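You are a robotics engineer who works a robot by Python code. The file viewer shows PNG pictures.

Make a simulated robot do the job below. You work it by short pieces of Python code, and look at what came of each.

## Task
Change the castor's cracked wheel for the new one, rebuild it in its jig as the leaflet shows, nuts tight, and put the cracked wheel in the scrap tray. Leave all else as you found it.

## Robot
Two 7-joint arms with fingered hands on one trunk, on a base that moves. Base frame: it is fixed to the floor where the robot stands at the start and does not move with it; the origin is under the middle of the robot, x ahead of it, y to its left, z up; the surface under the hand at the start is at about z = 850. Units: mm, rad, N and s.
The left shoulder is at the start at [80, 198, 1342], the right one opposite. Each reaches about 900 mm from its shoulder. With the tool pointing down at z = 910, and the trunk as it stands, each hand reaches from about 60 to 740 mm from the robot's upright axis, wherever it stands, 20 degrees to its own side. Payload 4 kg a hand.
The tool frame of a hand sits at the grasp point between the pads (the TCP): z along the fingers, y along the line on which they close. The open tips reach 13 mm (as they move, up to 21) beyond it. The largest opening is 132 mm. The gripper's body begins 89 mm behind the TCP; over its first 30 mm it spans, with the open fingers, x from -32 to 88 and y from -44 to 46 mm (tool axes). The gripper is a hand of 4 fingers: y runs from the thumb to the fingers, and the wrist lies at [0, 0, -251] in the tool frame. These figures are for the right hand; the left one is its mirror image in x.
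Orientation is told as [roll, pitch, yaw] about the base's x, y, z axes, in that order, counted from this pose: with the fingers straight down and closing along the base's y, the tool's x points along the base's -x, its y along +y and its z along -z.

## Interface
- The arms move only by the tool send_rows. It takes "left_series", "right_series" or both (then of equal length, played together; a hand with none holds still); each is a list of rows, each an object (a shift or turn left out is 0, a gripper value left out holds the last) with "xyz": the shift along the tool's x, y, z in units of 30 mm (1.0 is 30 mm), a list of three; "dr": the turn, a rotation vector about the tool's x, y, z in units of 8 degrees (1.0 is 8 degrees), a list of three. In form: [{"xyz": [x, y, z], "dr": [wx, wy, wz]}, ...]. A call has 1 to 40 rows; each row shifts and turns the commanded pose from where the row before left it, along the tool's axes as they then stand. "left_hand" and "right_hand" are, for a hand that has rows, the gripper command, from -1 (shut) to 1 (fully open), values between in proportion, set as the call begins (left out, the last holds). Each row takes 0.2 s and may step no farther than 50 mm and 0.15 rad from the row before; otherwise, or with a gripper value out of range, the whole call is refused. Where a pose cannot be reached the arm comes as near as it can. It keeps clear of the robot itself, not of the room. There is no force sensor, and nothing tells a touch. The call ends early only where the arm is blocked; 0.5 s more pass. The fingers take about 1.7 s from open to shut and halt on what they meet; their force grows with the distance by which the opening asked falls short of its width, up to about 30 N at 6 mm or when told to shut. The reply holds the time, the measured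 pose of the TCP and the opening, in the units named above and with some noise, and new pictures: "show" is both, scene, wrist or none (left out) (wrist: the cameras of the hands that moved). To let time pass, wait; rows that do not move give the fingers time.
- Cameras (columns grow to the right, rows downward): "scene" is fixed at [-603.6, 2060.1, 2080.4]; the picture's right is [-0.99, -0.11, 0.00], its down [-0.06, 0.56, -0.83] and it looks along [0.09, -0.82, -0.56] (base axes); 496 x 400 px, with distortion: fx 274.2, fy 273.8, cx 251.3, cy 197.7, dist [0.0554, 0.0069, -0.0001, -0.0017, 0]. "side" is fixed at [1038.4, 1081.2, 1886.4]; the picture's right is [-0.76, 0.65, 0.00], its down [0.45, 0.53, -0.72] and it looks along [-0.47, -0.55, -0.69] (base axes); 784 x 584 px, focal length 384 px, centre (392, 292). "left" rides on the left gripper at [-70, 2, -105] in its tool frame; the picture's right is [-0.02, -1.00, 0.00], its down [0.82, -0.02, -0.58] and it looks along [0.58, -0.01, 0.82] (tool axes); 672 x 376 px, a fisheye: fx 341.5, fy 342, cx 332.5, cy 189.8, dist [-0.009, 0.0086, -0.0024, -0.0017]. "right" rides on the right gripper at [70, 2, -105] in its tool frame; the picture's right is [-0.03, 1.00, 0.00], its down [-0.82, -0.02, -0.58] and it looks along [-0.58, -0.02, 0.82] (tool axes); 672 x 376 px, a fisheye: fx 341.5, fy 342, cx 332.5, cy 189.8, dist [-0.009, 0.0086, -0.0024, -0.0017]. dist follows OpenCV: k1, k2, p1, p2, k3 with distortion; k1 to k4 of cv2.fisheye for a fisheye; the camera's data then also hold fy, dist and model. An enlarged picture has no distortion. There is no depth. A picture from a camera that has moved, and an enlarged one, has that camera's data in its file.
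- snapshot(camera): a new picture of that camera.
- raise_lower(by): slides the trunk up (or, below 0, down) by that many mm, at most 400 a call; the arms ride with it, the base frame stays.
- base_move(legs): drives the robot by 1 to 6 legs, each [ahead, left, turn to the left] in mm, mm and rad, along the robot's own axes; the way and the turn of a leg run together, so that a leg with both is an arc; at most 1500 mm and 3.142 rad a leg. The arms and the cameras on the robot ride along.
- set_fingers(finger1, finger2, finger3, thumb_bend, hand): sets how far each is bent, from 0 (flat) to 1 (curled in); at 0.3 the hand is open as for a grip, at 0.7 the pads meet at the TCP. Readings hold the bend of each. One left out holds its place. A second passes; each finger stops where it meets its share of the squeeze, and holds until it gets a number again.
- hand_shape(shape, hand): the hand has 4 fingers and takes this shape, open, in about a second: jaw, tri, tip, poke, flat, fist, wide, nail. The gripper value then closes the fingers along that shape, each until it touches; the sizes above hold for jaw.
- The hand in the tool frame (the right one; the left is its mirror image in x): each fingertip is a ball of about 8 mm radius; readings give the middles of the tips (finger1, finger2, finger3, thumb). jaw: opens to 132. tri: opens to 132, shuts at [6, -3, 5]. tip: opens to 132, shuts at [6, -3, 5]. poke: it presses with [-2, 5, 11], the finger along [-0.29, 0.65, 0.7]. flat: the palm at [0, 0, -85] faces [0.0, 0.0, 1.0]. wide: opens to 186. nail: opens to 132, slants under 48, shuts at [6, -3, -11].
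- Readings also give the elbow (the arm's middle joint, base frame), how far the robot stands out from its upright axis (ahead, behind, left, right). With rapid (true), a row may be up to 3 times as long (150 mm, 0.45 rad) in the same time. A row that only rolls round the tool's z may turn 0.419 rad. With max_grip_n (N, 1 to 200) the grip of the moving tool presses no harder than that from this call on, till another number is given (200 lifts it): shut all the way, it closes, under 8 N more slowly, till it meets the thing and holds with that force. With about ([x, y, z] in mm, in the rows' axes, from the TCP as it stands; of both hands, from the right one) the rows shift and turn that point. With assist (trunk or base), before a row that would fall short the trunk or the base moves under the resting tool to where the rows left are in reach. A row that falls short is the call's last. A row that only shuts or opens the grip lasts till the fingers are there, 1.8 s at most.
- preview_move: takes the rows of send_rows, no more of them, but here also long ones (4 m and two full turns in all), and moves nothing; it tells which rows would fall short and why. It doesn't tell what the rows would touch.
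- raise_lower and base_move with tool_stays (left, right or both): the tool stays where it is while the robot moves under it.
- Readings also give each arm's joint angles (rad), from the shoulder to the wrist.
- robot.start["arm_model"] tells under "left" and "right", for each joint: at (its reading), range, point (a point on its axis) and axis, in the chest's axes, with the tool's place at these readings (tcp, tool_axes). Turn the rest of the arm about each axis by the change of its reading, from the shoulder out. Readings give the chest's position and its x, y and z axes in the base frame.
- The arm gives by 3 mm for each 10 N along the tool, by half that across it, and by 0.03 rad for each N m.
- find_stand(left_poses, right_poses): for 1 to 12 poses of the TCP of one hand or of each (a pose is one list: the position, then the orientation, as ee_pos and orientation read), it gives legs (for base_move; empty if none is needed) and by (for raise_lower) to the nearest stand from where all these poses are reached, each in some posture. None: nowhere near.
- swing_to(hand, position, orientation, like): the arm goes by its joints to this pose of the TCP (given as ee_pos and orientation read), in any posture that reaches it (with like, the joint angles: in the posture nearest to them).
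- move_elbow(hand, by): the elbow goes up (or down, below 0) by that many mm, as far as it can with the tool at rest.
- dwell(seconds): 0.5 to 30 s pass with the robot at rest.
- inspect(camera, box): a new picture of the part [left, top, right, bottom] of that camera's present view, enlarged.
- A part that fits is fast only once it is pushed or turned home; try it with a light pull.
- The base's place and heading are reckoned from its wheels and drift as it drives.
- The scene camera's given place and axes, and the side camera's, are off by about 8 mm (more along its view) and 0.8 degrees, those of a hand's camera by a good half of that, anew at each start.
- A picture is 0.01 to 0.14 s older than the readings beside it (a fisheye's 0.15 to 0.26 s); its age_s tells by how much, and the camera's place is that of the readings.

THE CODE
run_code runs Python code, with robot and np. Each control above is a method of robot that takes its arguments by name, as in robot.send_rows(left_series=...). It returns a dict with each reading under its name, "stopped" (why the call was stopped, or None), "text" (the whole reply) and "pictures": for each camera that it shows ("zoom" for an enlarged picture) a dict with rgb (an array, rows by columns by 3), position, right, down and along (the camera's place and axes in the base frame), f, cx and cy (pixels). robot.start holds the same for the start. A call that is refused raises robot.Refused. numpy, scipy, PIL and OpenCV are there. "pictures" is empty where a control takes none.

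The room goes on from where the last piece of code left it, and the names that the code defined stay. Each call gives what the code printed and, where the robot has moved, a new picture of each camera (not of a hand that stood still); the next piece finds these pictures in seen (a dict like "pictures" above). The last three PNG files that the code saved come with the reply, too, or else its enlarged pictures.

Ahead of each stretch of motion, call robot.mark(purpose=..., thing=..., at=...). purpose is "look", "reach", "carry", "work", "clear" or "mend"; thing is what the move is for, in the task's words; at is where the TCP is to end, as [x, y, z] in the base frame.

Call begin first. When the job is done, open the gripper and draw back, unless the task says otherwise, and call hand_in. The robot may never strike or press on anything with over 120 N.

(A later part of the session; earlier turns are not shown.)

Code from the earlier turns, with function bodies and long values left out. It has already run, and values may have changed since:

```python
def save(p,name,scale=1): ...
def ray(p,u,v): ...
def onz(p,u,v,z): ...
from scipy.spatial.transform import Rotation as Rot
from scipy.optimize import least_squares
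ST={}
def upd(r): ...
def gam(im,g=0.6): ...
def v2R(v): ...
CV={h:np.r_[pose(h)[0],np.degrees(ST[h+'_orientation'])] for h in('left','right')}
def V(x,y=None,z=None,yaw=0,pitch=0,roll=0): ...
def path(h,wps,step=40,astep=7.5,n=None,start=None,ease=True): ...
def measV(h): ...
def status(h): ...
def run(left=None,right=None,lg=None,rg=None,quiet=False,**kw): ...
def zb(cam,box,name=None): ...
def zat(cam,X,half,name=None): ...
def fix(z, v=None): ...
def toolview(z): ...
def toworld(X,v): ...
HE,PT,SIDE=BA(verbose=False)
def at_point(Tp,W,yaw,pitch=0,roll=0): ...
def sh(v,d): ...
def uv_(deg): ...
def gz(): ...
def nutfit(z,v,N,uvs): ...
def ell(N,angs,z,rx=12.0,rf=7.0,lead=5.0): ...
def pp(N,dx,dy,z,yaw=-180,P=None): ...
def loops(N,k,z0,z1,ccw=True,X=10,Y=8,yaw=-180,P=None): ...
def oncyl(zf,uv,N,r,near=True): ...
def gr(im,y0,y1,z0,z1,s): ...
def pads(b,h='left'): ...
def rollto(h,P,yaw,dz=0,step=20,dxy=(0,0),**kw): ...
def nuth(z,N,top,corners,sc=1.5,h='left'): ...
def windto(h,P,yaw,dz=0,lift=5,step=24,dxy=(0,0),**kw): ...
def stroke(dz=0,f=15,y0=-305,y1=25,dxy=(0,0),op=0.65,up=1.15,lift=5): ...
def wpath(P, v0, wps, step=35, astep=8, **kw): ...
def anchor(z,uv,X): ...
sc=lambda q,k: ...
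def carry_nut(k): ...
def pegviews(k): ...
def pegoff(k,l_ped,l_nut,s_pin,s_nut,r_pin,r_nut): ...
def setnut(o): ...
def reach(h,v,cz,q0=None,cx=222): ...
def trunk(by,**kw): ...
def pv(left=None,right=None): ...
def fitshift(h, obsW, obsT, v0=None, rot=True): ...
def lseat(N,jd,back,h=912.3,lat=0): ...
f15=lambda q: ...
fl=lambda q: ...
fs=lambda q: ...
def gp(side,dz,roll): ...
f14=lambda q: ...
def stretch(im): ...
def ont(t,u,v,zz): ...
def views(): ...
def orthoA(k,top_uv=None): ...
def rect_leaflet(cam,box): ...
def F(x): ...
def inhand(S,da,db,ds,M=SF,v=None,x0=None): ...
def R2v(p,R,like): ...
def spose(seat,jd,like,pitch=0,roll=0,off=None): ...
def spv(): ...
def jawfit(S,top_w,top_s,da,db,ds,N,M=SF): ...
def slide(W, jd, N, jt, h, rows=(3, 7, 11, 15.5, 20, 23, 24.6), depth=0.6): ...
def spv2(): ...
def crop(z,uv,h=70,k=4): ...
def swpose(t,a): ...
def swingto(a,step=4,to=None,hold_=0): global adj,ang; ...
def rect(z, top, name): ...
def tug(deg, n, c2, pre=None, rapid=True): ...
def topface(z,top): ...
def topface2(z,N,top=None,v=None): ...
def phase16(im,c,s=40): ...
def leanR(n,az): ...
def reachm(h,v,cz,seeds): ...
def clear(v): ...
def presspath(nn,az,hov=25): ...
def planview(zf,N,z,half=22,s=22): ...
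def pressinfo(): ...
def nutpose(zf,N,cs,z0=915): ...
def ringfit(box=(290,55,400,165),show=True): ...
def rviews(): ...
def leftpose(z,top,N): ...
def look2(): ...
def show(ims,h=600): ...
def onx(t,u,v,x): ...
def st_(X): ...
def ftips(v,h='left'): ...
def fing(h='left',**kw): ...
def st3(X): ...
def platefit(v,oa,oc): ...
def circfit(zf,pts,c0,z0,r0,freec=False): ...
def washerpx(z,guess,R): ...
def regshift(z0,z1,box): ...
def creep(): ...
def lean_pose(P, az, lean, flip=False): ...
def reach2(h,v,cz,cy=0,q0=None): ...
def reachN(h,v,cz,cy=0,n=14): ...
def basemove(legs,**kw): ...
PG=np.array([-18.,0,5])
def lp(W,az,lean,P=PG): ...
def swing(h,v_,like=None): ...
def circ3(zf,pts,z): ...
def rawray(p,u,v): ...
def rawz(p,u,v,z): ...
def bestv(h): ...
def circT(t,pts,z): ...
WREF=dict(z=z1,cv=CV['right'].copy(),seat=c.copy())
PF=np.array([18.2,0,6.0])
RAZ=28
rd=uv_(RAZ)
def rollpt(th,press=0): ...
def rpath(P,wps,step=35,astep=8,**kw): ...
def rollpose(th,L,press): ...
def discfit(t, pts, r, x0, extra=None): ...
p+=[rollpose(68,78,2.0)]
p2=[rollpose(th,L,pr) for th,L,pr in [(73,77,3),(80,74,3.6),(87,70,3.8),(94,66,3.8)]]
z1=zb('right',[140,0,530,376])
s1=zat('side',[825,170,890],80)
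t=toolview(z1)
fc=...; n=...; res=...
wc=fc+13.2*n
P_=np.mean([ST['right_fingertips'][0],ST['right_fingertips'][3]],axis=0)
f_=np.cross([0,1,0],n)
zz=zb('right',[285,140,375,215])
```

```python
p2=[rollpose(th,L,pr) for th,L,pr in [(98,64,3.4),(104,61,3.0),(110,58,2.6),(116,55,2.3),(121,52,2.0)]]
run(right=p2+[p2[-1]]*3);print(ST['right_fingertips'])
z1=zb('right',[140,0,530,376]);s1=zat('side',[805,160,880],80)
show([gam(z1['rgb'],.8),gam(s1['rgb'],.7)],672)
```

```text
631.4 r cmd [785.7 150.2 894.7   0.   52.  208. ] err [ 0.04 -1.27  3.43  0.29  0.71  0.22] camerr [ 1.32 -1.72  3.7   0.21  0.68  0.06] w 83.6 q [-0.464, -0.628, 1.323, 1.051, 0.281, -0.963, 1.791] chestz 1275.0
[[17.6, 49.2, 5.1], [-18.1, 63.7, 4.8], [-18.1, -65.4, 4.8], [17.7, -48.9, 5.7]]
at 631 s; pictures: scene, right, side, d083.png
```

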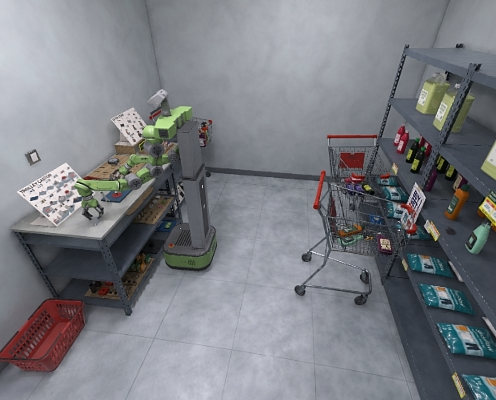

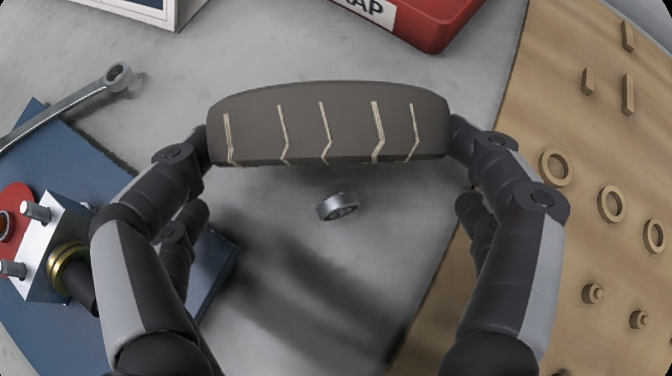

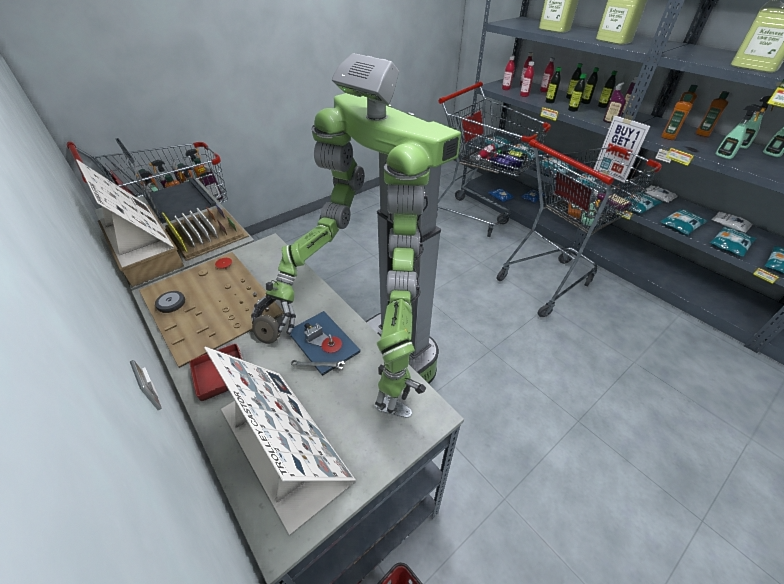

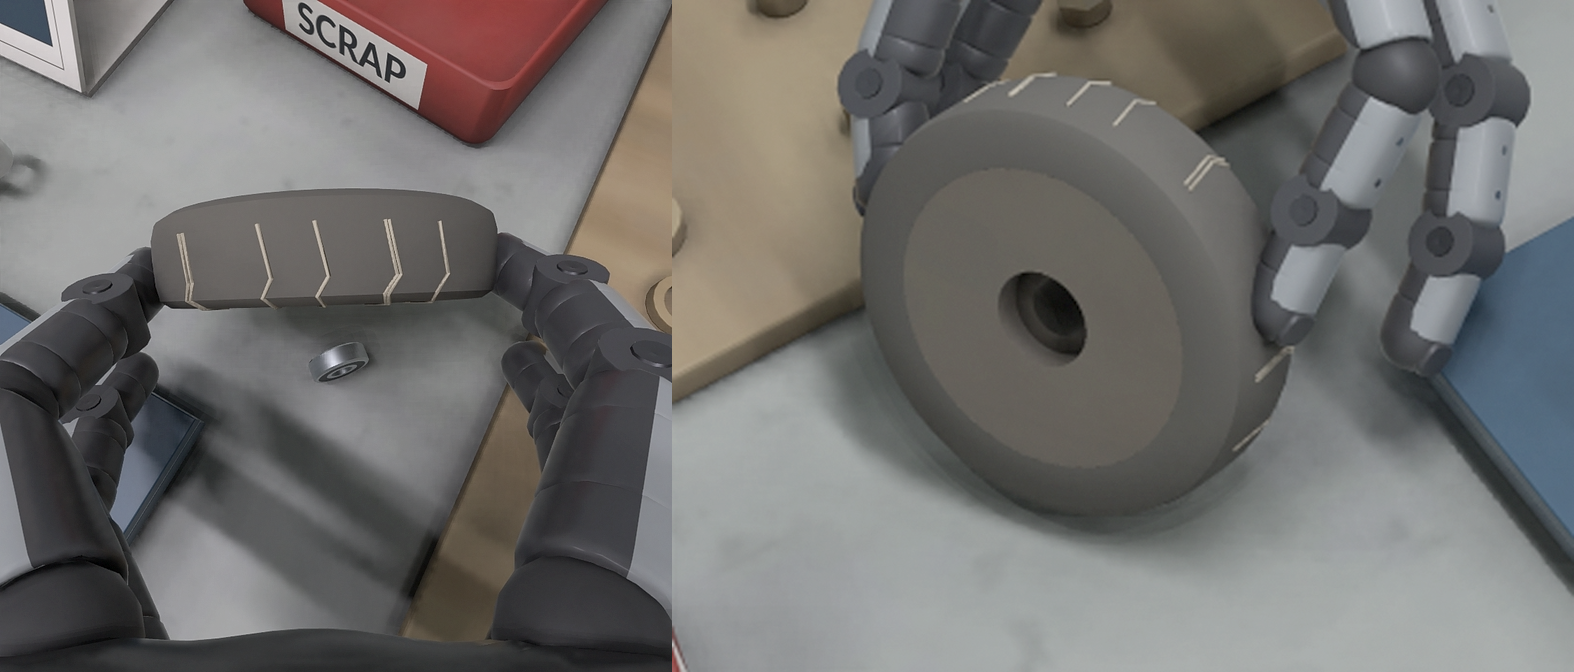

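```python
r=upd(robot.dwell(seconds=0.8))
zz=zb('right',[280,150,400,260]);z1=zb('right',[140,0,530,376]);show([gam(zz['rgb'],.7),gam(z1['rgb'],.8)],672)
```

```text
at 632 s; pictures: scene, side, d084.png
```

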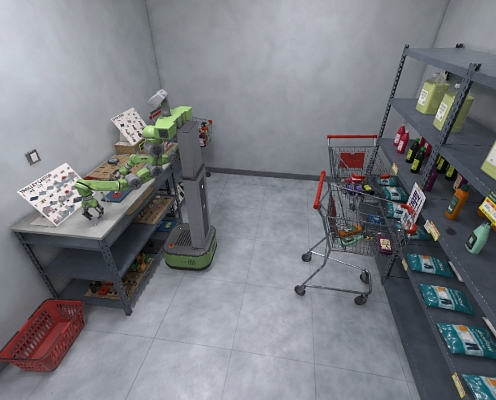

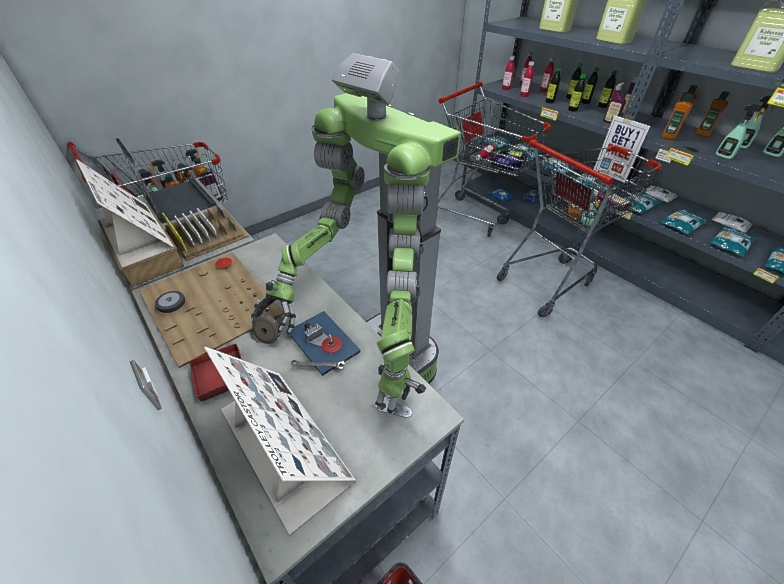

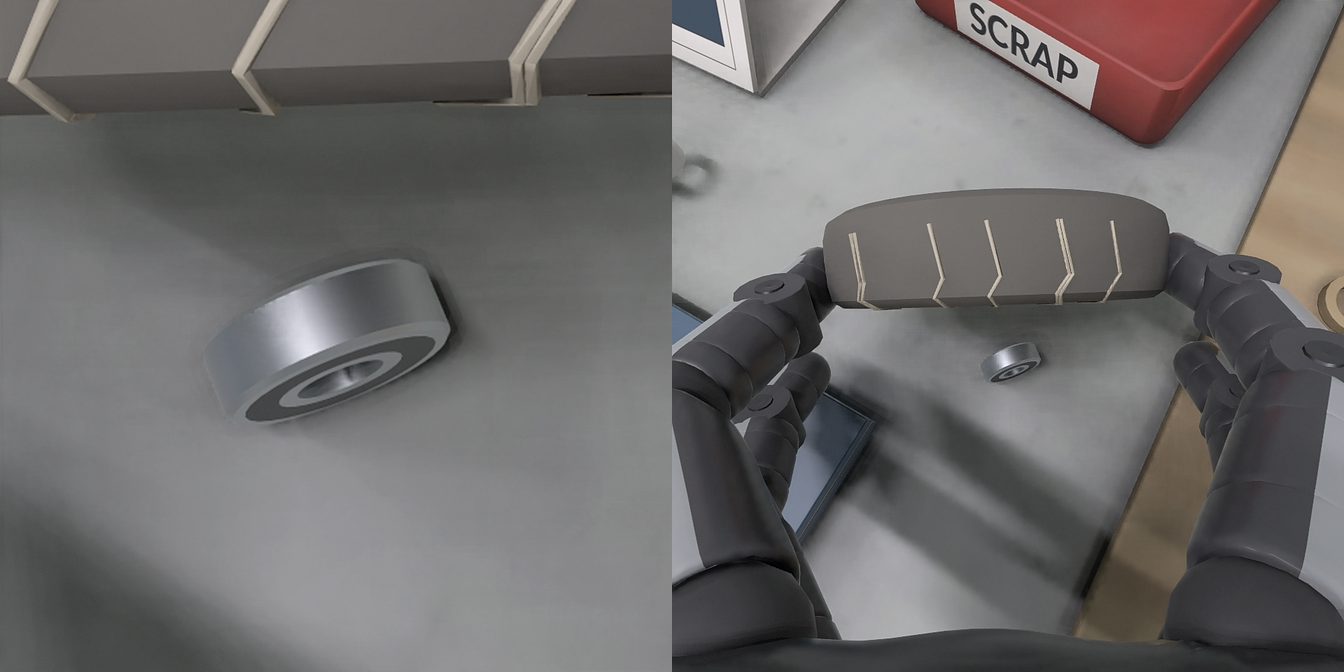

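```python
v=bestv('right');zf=fix(zz,v);BRG=onz(zf,326,342,862);e1=onz(zf,218,390,862);e2=onz(zf,440,295,862);print(BRG.round(1),np.degrees(np.arctan2(*(e1-e2)[1::-1])).round(1),np.linalg.norm(e1-e2).round(1))
TAZ=30;td=uv_(TAZ);TQ=np.array([990,187,853.])+td*44
def traypose(th,L,press):
    t=np.radians(th);return at_point(PF,TQ+td*(60.3*np.cos(t)+9*np.sin(t))+[0,0,60.3*np.sin(t)-9*np.cos(t)-press],180+TAZ,L)
c=CV['right'];W=toworld(PF,c);Wt=toworld(PF,traypose(112,48,-14))
p=rpath(PF,[V(*(W+rd*5+[0,0,28]),180+RAZ,52),V(*(W*.55+Wt*.45+[0,0,44]),180+RAZ+1,50),V(*(Wt-td*30+[0,0,22]),180+TAZ,48),V(*Wt,180+TAZ,48)],step=28)
p2=[traypose(th,L,pr) for th,L,pr in [(112,48,0),(120,45,2),(132,40,2),(145,35,2),(160,30,1)]]
print(len(p),pv(right=p+p2))
```

```text
[787.8 145.6 862. ] 140.4 22.1
every row is in reach
11 True
at 632 s; pictures: scene, side
```

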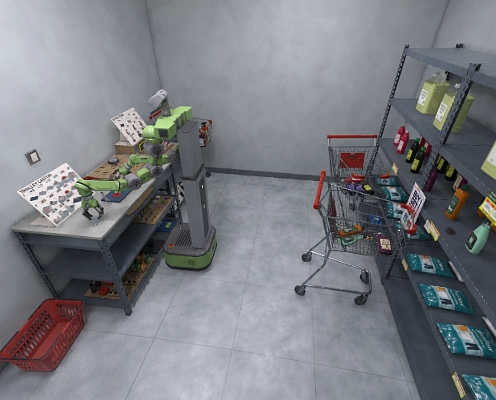

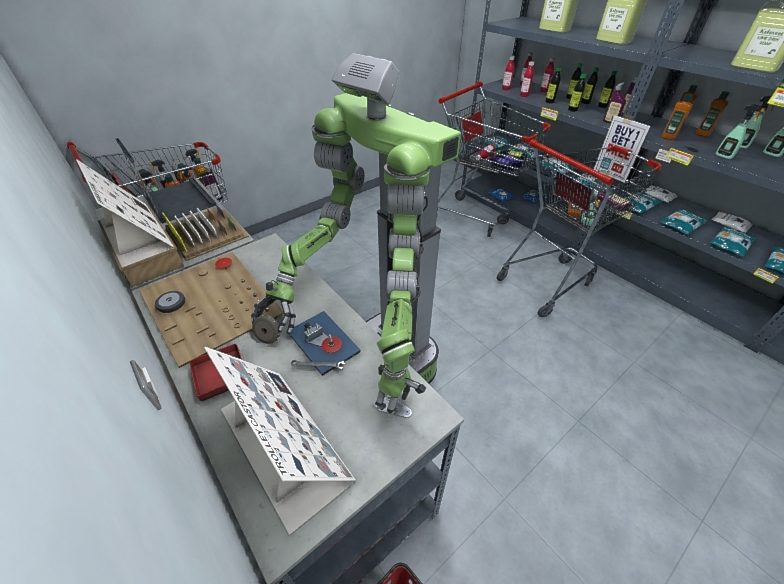

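```python
robot.mark(purpose='carry',thing='cracked wheel',at=list(p2[-1][:3]))
run(right=p+[p[-1]]);fing('right',finger2=0.0,finger3=0.0)
z1=zb('right',[90,0,580,376]);s1=zat('side',[990,188,890],110)
show([gam(z1['rgb'],.8),gam(s1['rgb'],.7)],672)
```

```text
635.0 r cmd [1001.4  193.6  916.8    0.    48.   210. ] err [-0.26  0.94  0.63  0.06 -0.27 -0.11] camerr [ 1.22  1.56  0.19 -0.11 -0.31 -0.12] w 83.5 q [-0.354, 0.604, 0.665, 0.307, 0.415, -0.88, 1.553] chestz 1275.8
  636.2 right [[17.6, 49.2, 5.1], [-18.4, 99.9, -10.4], [-18.2, -99.8, -11.1], [17.1, -49.6, 5.7]] err [ 0.   1.   0.3  0.1 -0.2 -0.1]
at 636 s; pictures: scene, right, side, d085.png
```

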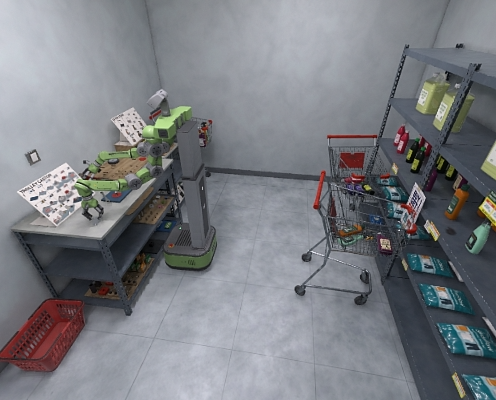

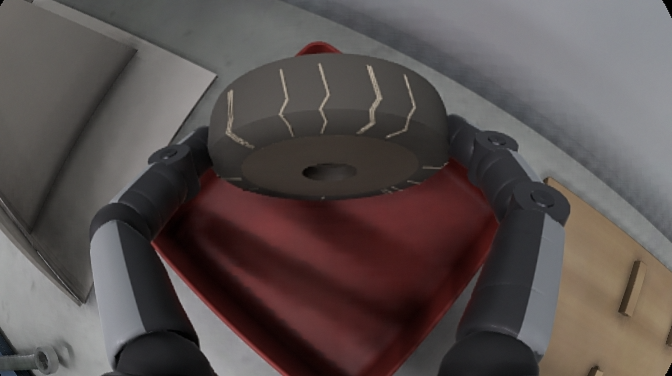

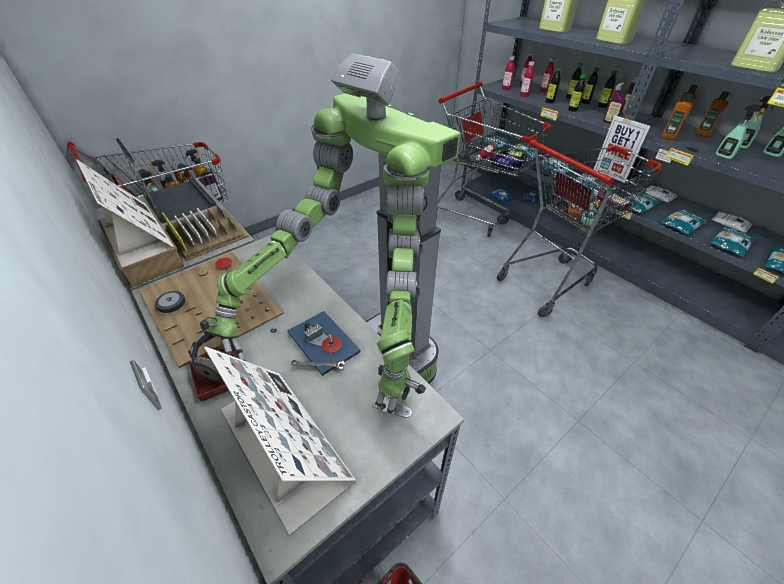

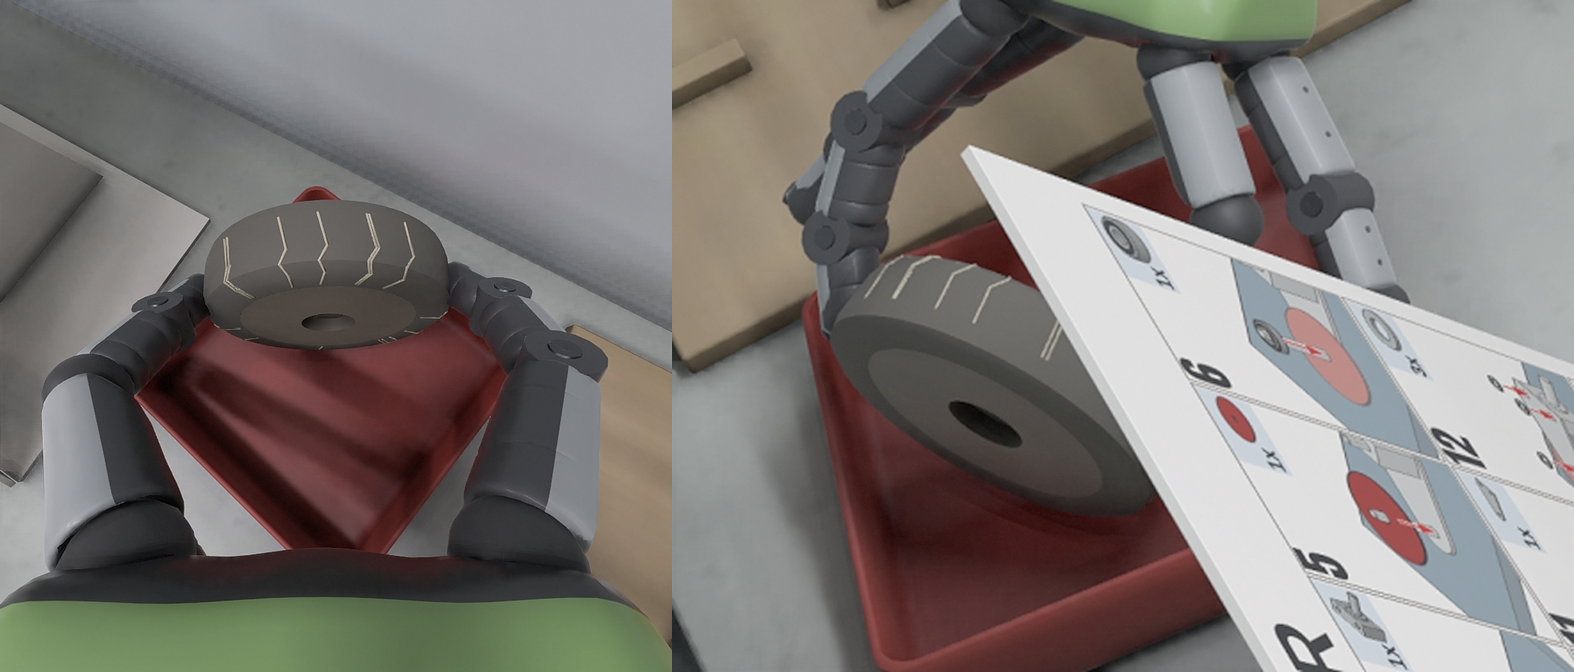

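```python
zz=zb('right',[200,40,460,215]);show([gam(zz['rgb'],.6)],672)
t=toolview(z1)
fc,n,res=discfit(t,[(241,313),(411,312),(325,288),(326,345),(265,294),(388,294),(270,335),(385,334)],35.6,[4,0,1,0,.4],extra=[([(302,322),(348,322)],11.2)]);print(fc,n,res)
wc=fc+13.2*n;P_=np.mean([ST['right_fingertips'][0],ST['right_fingertips'][3]],axis=0);f_=np.cross([0,1,0],n)
print('centre',wc.round(1),'pinch u,w',((P_-wc)@f_).round(1),((P_-wc)@-n).round(1),'theta',np.degrees(np.arccos((v2R(bestv('right'))@-n)[2])).round(1),toworld(wc,bestv('right')).round(1))
zf=fix(z1,bestv('right'));print([onz(zf,*q,886).round(0) for q in [(317,185),(136,396)]])
```

```text
[-2.2  -0.96 12.47] [0.6  0.01 0.8 ] 1.99
centre [ 5.8 -0.8 23. ] pinch u,w 19.9 7.0 theta 84.9 [1019.9  206.   905.7]
[array([1080.,  246.,  886.]), array([935., 267., 886.])]
at 636 s; pictures: d086.png
```

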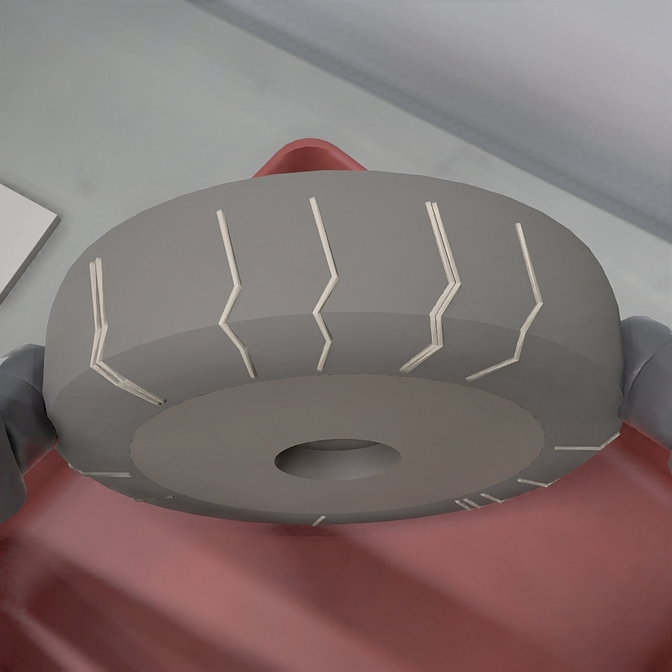

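```python
print(PF,PG,TQ,td,TAZ)
print(status('right'));print(ST['right_fingertips'])
a=zat('side',[1005,195,900],110);b=zb('right',[0,0,672,376]);c=zat('scene',[1005,195,900],110)
show([a['rgb'],b['rgb']],560)
```

```text
[18.2  0.   6. ] [-18.   0.   5.] [1028.11  209.    853.  ] [0.87 0.5  0.  ] 30
r cmd [1001.4  193.6  916.8    0.    48.   210. ] err [ 0.04  1.04  0.33  0.06 -0.16 -0.11] camerr [ 1.51  1.69 -0.19 -0.1  -0.26 -0.13] w 83.3 q [-0.354, 0.604, 0.665, 0.307, 0.415, -0.878, 1.553] chestz 1275.8
[[17.6, 49.2, 5.1], [-18.4, 99.9, -10.4], [-18.2, -99.8, -11.1], [17.1, -49.6, 5.7]]
at 636 s; pictures: d087.png
```

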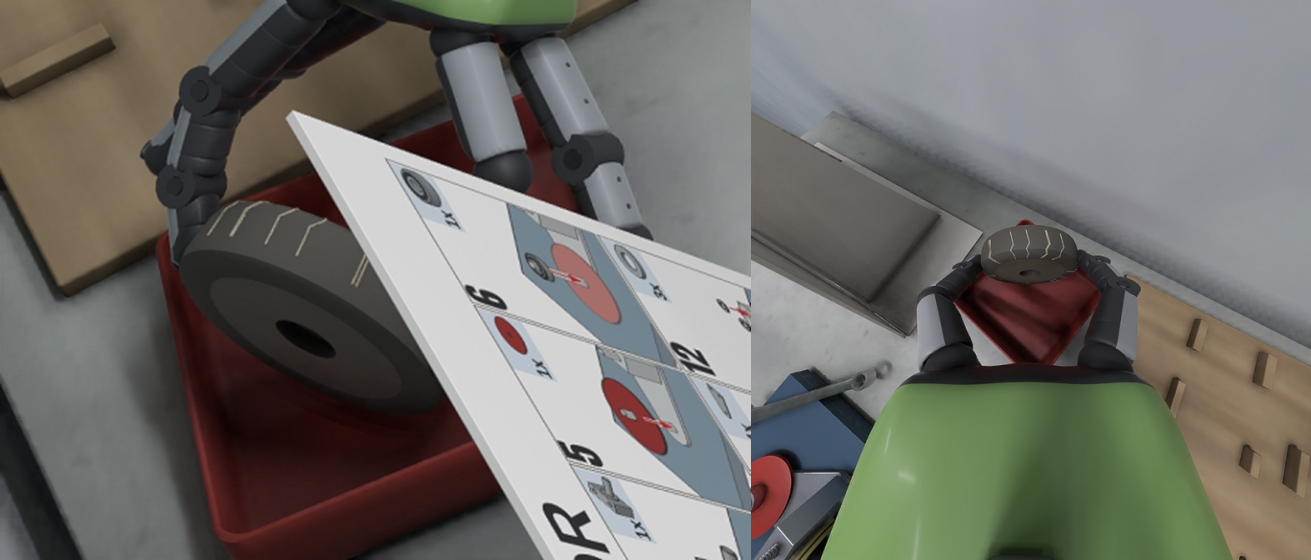

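```python
b=zat('right',[1017,203,915],75)
print(a['rgb'].shape,b['rgb'].shape)
show([a['rgb'],gam(b['rgb'])],a['rgb'].shape[0])
```

```text
(584, 784, 3) (672, 672, 3)
at 636 s; pictures: d088.png
```

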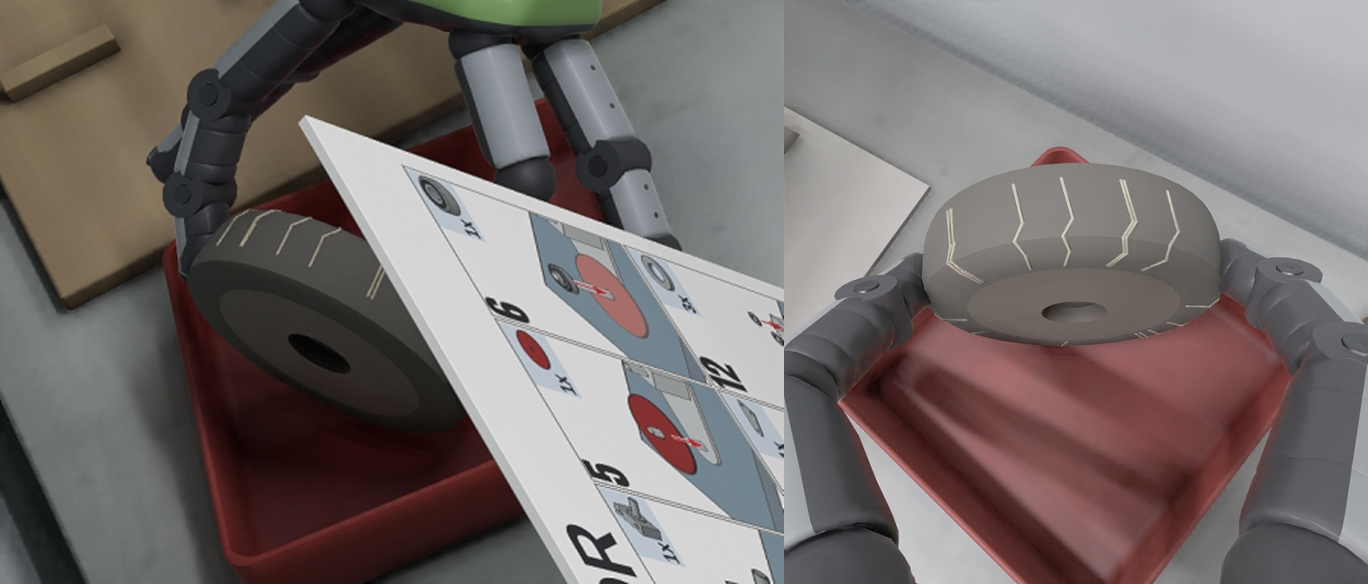

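```python
s_=672/584
af,bf=fix(a),fix(b)
obs=[(af,[(289,339),(297,333),(322,340),(350,366),(343,374),(315,366)],11.25,+13),
     (af,[(214,305),(235,289),(300,296),(375,337),(419,398),(400,417),(330,407),(250,360)],36,+13),
     (bf,[((u-784)*s_,v*s_) for u,v in [(1041,314),(1072,301),(1104,310),(1073,323)]],11.25,-13),
     (bf,[((u-784)*s_,v*s_) for u,v in [(966,308),(1000,279),(1070,267),(1140,273),(1182,299),(1150,326),(1075,338),(1000,331)]],36,-13)]
def f(x):
    n=np.array([np.cos(x[3])*np.cos(x[4]),np.sin(x[3])*np.cos(x[4]),np.sin(x[4])]);E=[]
    for z,ps,r,o in obs:
        r=x[5] if r>30 else r
        c=x[:3]+n*o
        for q in ps:
            d=ray(z,*q);X=z['position']+d*((c-z['position'])@n)/(d@n);E.append((np.linalg.norm(X-c)-r))
    return E
s=least_squares(f,[1017,203,912,np.radians(30),0,36],loss='soft_l1');print(s.x[:3].round(1),np.degrees(s.x[3:5]).round(1),s.x[5].round(1),np.round(s.fun,1))
print(toworld(PF,CV['right']))
```

```text
[1017.1  204.3  914.2] [33.2 -2.1] 37.3 [-1.   0.   0.8  0.2  0.4 -0.  -0.7 -1.6  1.3  0.9 -1.5 -0.9  2.1  1.4 -0.3  1.2 -0.6  1.9 -1.6  1.8  1.5 -0.8 -0.6  3.5  0.1 -4.4]
[1015.77  201.88  926.28]
at 636 s; pictures: none, as the robot has not moved
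```

```python
TC=np.array([991.5,188,0.])
def tp(d,z,L): return np.r_[TC+td*d+[0,0,z],0,L,210]
w=[tp(-20,923,47),tp(-37,914.5,46)]
p1=rpath(PF,w,step=22)
CV0=CV['right'].copy()
p2=[lp(q[:3],30,q[4],PF) for q in [tp(-37,913.5,46),tp(-29,913,44.5),tp(-18,911.5,42),tp(-9,909,40),tp(-2,906.5,38),tp(3,902.5,36.5),tp(6,898,35),tp(8,893,34),tp(10,888,33),tp(10.5,885,33)]]
ok=pv(right=p1+p2)
if ok:
    robot.mark(purpose='carry',thing='cracked wheel',at=[float(x) for x in p2[-1][:3]])
    run(right=p1+p2+[p2[-1]])
    print(ST['right_fingertips'])
    a=zat('side',[990,190,890],110);b=zat('right',[995,190,885],95)
    show([a['rgb'],gam(b['rgb'])],584)
```

```text
every row is in reach
639.6 r cmd [984.5 184.  880.1   0.   33.  210. ] err [-1.64 -0.28  1.18  0.   -0.11 -0.  ] camerr [-0.82 -0.03  0.39  0.13 -0.09 -0.04] w 81.5 q [-0.363, 0.867, 0.447, 0.159, 0.394, -1.058, 1.649] chestz 1275.8
[[18.5, 48.4, 6.0], [-18.4, 99.9, -10.4], [-18.0, -101.6, -12.1], [17.2, -47.9, 6.4]]
at 640 s; pictures: scene, right, side, d089.png
```

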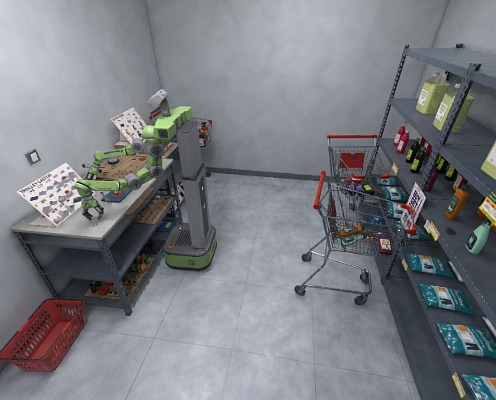

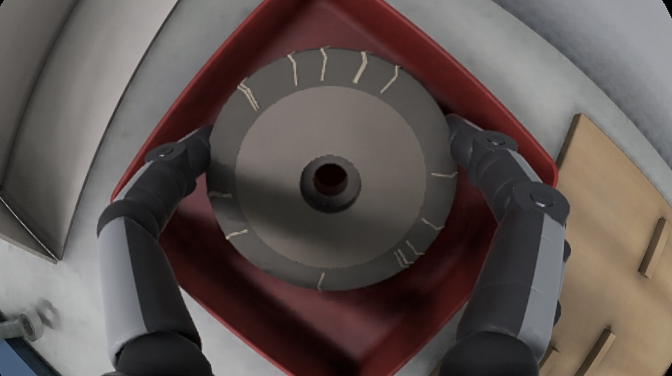

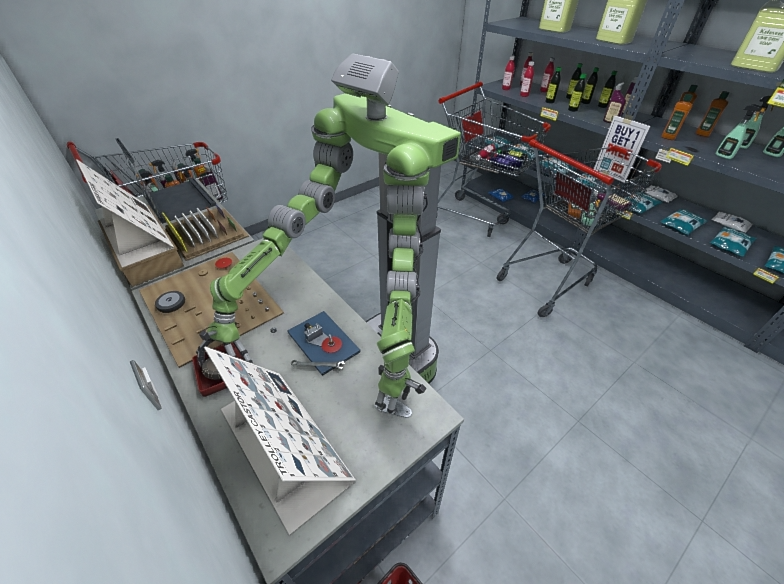

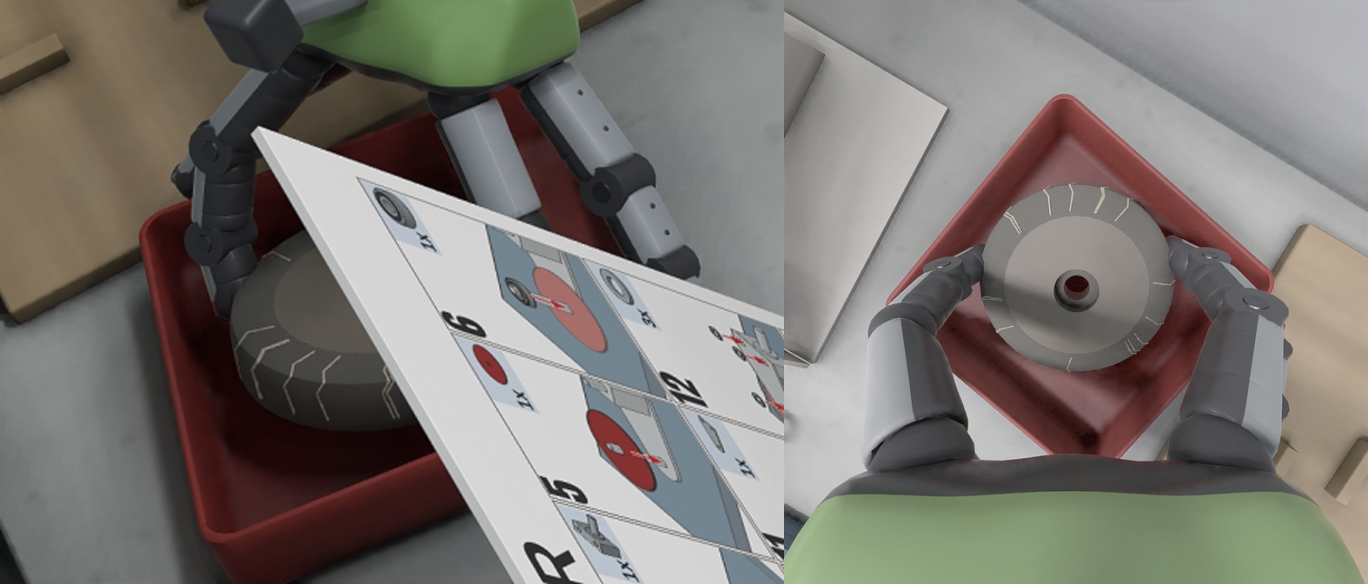

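```python
robot.mark(purpose='clear',thing='cracked wheel',at=[960.,140.,960.])
print(ST.get('right_finger bends'),[k for k in ST if 'right' in k])
fing('right',finger1=0.38,thumb_bend=0.38)
a=zat('side',[990,190,890],110);b=zat('right',[995,190,885],95)
c=zat('side',[1007,-223,880],80)
show([a['rgb'],gam(b['rgb']),gam(c['rgb'])],500)
```

```text
None ['right_ee_pos', 'right_orientation', 'right_grip_width', 'right_shape', 'right_bend', 'right_fingertips', 'right_joint angles', 'right_elbow', "right joints allow a turn about the tool's z of", 'right hand out of reach, approached as far as the arm can']
  640.7 right [[18.0, 61.9, 4.3], [-18.0, 102.1, -11.5], [-19.2, -102.1, -13.9], [18.5, -56.5, 3.9]] err [-0.2 -0.6  0.5  0.3  0.1  0.1]
at 641 s; pictures: scene, right, side, d090.png
```

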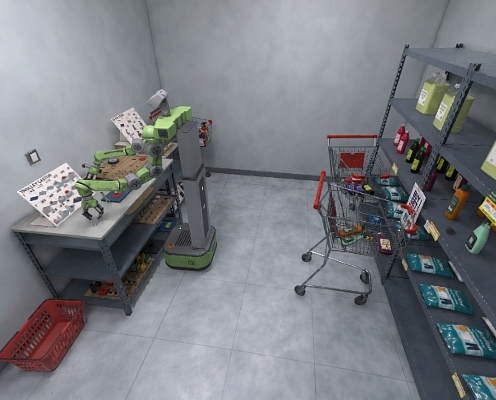

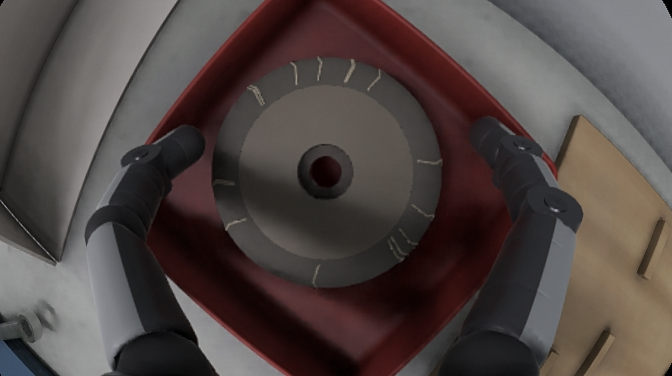

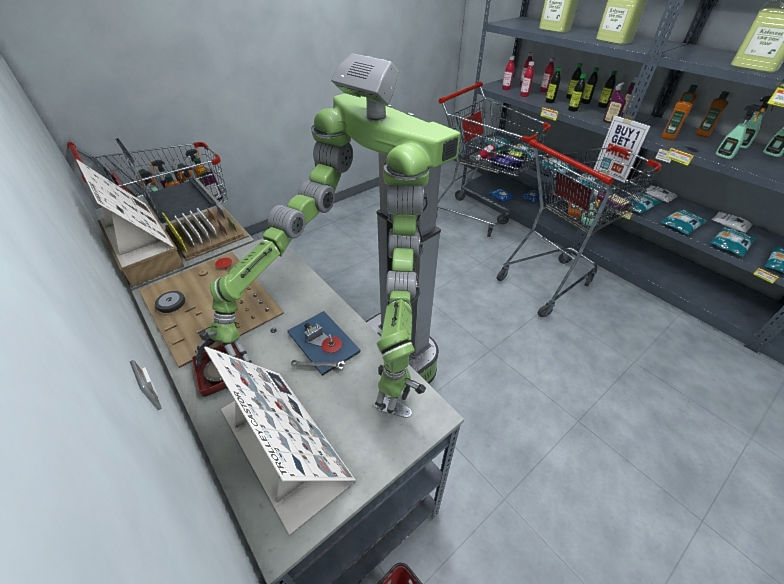

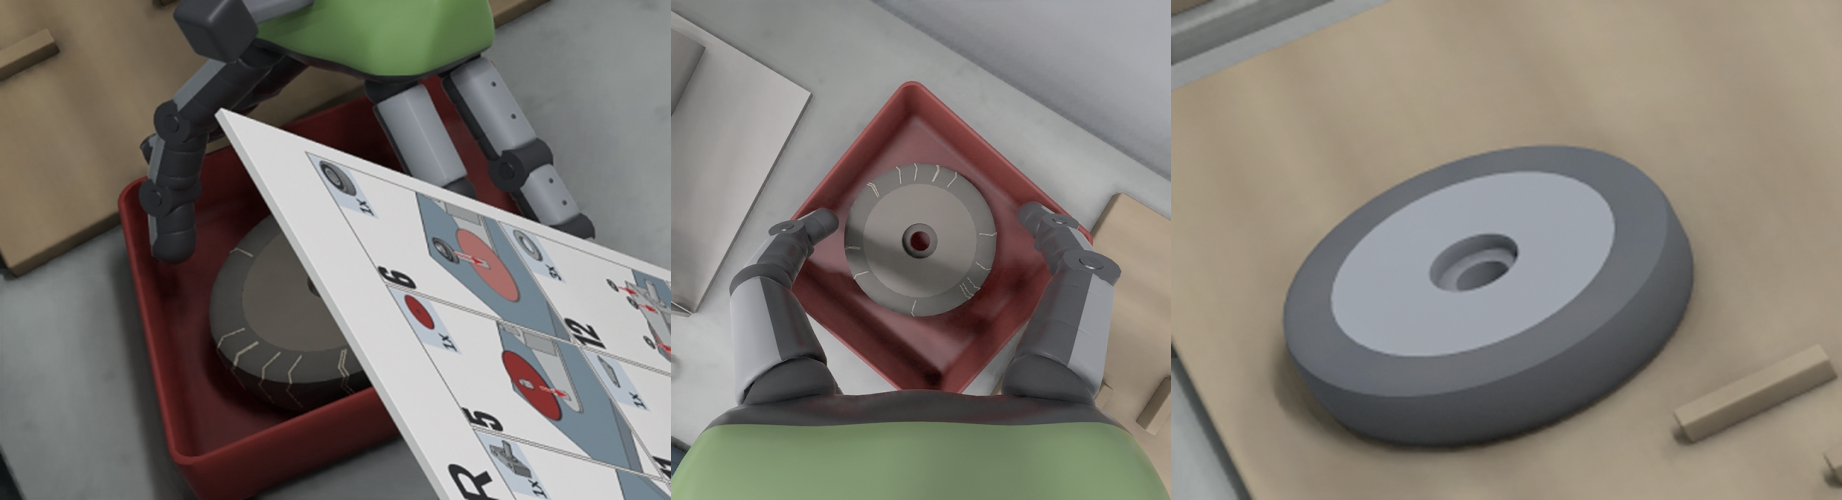

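```python
print(c['rgb'].shape, ST['chest position'], ST['right_bend'], ST['right_shape'])
save(gam(c['rgb']),'nw_side.png')
for cz in (1275,1240,1200,1160):
  for cy in (101,0):
    print(cz,cy,[(L,reach2('right',lp([1007,-223,873],-10 if cy else -2,L,[0,0,5]),cz,cy)[0]) for L in (12,15,18,21,24)])
print(WREF if not isinstance(WREF,(list,tuple,dict)) else [type(x) for x in WREF])
```

```text
(584, 784, 3) [225.2, 102.2, 1275.8] [0.37, 0.01, 0.0, 0.35] fingers
1275 101 [(12, np.float64(29.3)), (15, np.float64(19.9)), (18, np.float64(10.6)), (21, np.float64(1.5)), (24, np.float64(0.0))]
1275 0 [(12, np.float64(20.8)), (15, np.float64(11.3)), (18, np.float64(2.0)), (21, np.float64(0.0)), (24, np.float64(0.0))]
1240 101 [(12, np.float64(23.5)), (15, np.float64(13.9)), (18, np.float64(4.4)), (21, np.float64(0.0)), (24, np.float64(0.0))]
1240 0 [(12, np.float64(15.0)), (15, np.float64(5.4)), (18, np.float64(0.0)), (21, np.float64(0.0)), (24, np.float64(0.0))]
1200 101 [(12, np.float64(18.8)), (15, np.float64(9.0)), (18, np.float64(0.0)), (21, np.float64(0.0)), (24, np.float64(0.0))]
1200 0 [(12, np.float64(10.3)), (15, np.float64(0.5)), (18, np.float64(0.0)), (21, np.float64(0.0)), (24, np.float64(0.0))]
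1160 101 [(12, np.float64(16.0)), (15, np.float64(6.1)), (18, np.float64(0.0)), (21, np.float64(0.0)), (24, np.float64(0.0))]
1160 0 [(12, np.float64(7.6)), (15, np.float64(0.0)), (18, np.float64(0.0)), (21, np.float64(0.0)), (24, np.float64(0.0))]
[<class 'str'>, <class 'str'>, <class 'str'>]
at 641 s; pictures: nw_side.png
```

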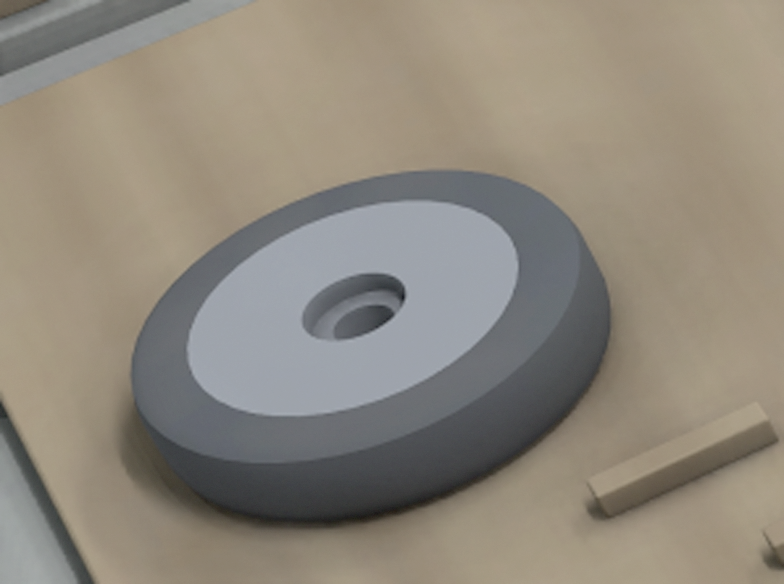

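```python
cf=fix(c)
for zz in (884,885,886): print(zz,circ3(cf,[(188,350),(215,290),(300,228),(415,200),(490,217),(518,265),(480,335),(380,395),(290,416),(215,400)],zz),circ3(cf,[(302,320),(335,283),(375,272),(405,292),(385,322),(335,340)],zz))
v0=CV['right']
w=[sh(v0,[-8,-5,30]),V(975,130,955,195,28),V(972,40,965,185,24)]
p=path('right',w)
if pv(right=p):
    robot.mark(purpose='clear',thing='cracked wheel',at=[float(x) for x in p[-1][:3]])
    run(right=p)
    robot.mark(purpose='reach',thing='new wheel',at=[972.,-61.,965.])
    basemove([[0,-101,0]],tool_stays='left')
```

```text
884 (array([1006.54, -225.44]), np.float64(35.76)) (array([1006.51, -225.18]), np.float64(11.18))
885 (array([1006.57, -224.13]), np.float64(35.72)) (array([1006.54, -223.88]), np.float64(11.17))
886 (array([1006.6 , -222.83]), np.float64(35.68)) (array([1006.57, -222.57]), np.float64(11.15))
every row is in reach
642.6 r cmd [972.  40. 965.   0.  24. 185.] err [ 2.2   1.9   1.1  -0.23 -0.11 -0.1 ] camerr [ 1.06  1.5   1.88 -0.26 -0.16 -0.05] w 102.4 q [-0.223, 0.691, 0.833, 0.248, 0.433, -1.62, 2.189] chestz 1273.1
645.5 None [222.2  96.9  -0. ] [223.8   -7.3   -0.01]
l cmd [ 655.9  647.5  885.     0.     0.7 -252.5] err [ -3.15 -10.34   1.4    0.17  -0.     0.21] camerr [ -1.33 -10.76   0.54   0.06  -0.09   0.28] w 37.3 q [0.913, 0.581, 0.579, 0.665, 0.862, -2.314, -2.887] chestz 1273.0
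r cmd [972.9 -72.4 965.    0.   24.  184.4] err [-0.03  5.84  1.5  -0.11 -0.22  0.48] camerr [ 0.97  5.75  0.67 -0.15 -0.16  0.56] w 102.4 q [-0.222, 0.689, 0.836, 0.248, 0.433, -1.621, 2.187] chestz 1273.0
at 646 s; pictures: scene, right, left, side
```

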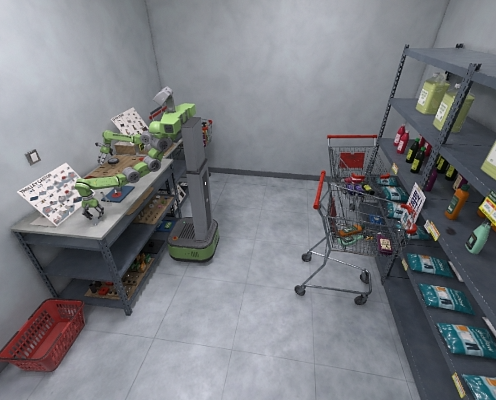

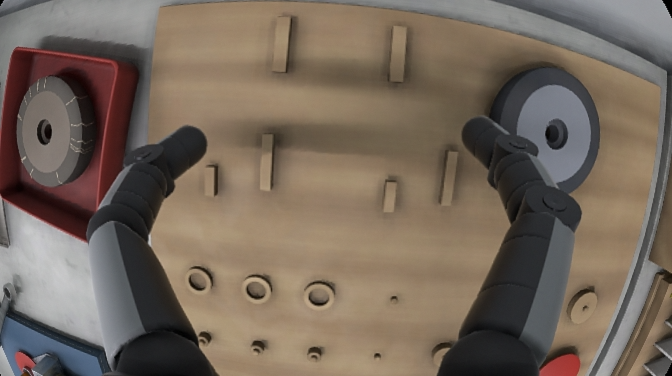

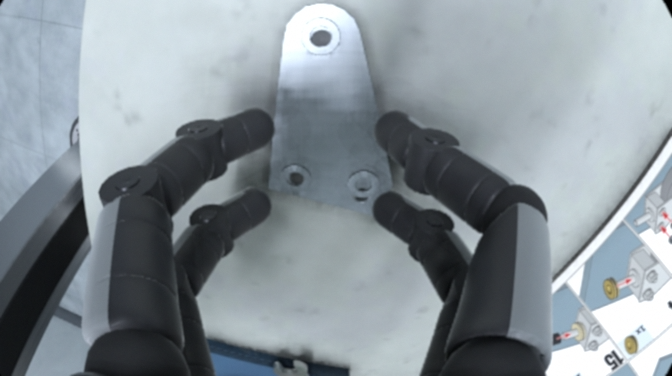

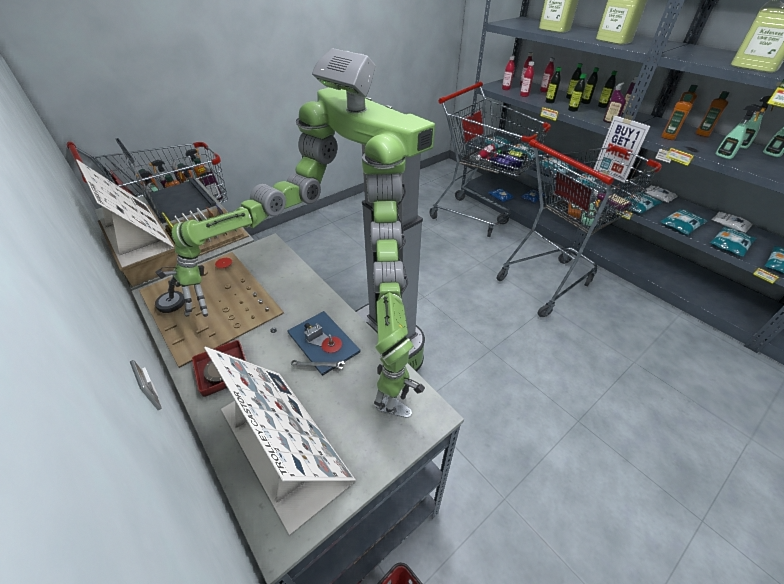

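```python
for k_,v_ in PT.items(): print(k_,np.round(v_,1),end='; ')
print()
M={h:[] for h in CV}
for i in range(8):
    r=upd(robot.snapshot(camera='right'))
    for h in CV: M[h].append(measV(h))
    
print(ST['robot x, y, heading'],ST['time_s'])
for h in CV: print(h,(np.mean(M[h],0)-CV[h]).round(2),np.std(M[h],0).round(2))
b=zb('right',[150,200,450,376]);b2=zb('right',[450,40,650,220])
print(b['rgb'].shape,b2['rgb'].shape)
show([b['rgb'],b2['rgb']],600)
```

```text
A [666.5 339.5 920.1]; B [672.9 270.5 920.4]; C [706.7 269.1 920.4]; E [ 951.9 -111.5  870.9]; G [ 913.9 -111.7  871.1]; br1 [865.7  39.2 863.5]; br2 [864.8 -10.9 863.2]; br3 [863.7 -61.1 862.9]; j1 [596.1 186.7 865.9]; j2 [604.4 416.9 866.4]; j3 [752.9 413.5 865.8]; p1 [750.8  41.5 869.3]; p2 [749.7  -8.2 869.1]; p3 [748.4 -58.3 868.9]; p4 [ 746.6 -112.9  869.6]; p5 [805.8  40.4 868.9]; p6 [805.   -9.5 868.6]; p7 [803.9 -59.5 868.5]; pl1 [659.6 260.  906.5]; pl2 [718.9 257.9 906.3]; pl3 [719.8 279.6 906.2]; ring [ 864.5 -111.5  872.6]; t13 [ 984.2 -112.1  870.9]; tipA [1027.8 -114.4  870.7]; tipB [1023.9  -99.3  871.3]; 
[223.8, -7.3, -0.011] 645.5
left [ -3.15 -10.34   1.4    0.17  -0.     0.21] [0. 0. 0. 0. 0. 0.]
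right [-0.03  5.84  1.5  -0.11 -0.22  0.48] [0. 0. 0. 0. 0. 0.]
(672, 672, 3) (672, 672, 3)
at 646 s; pictures: d091.png
```

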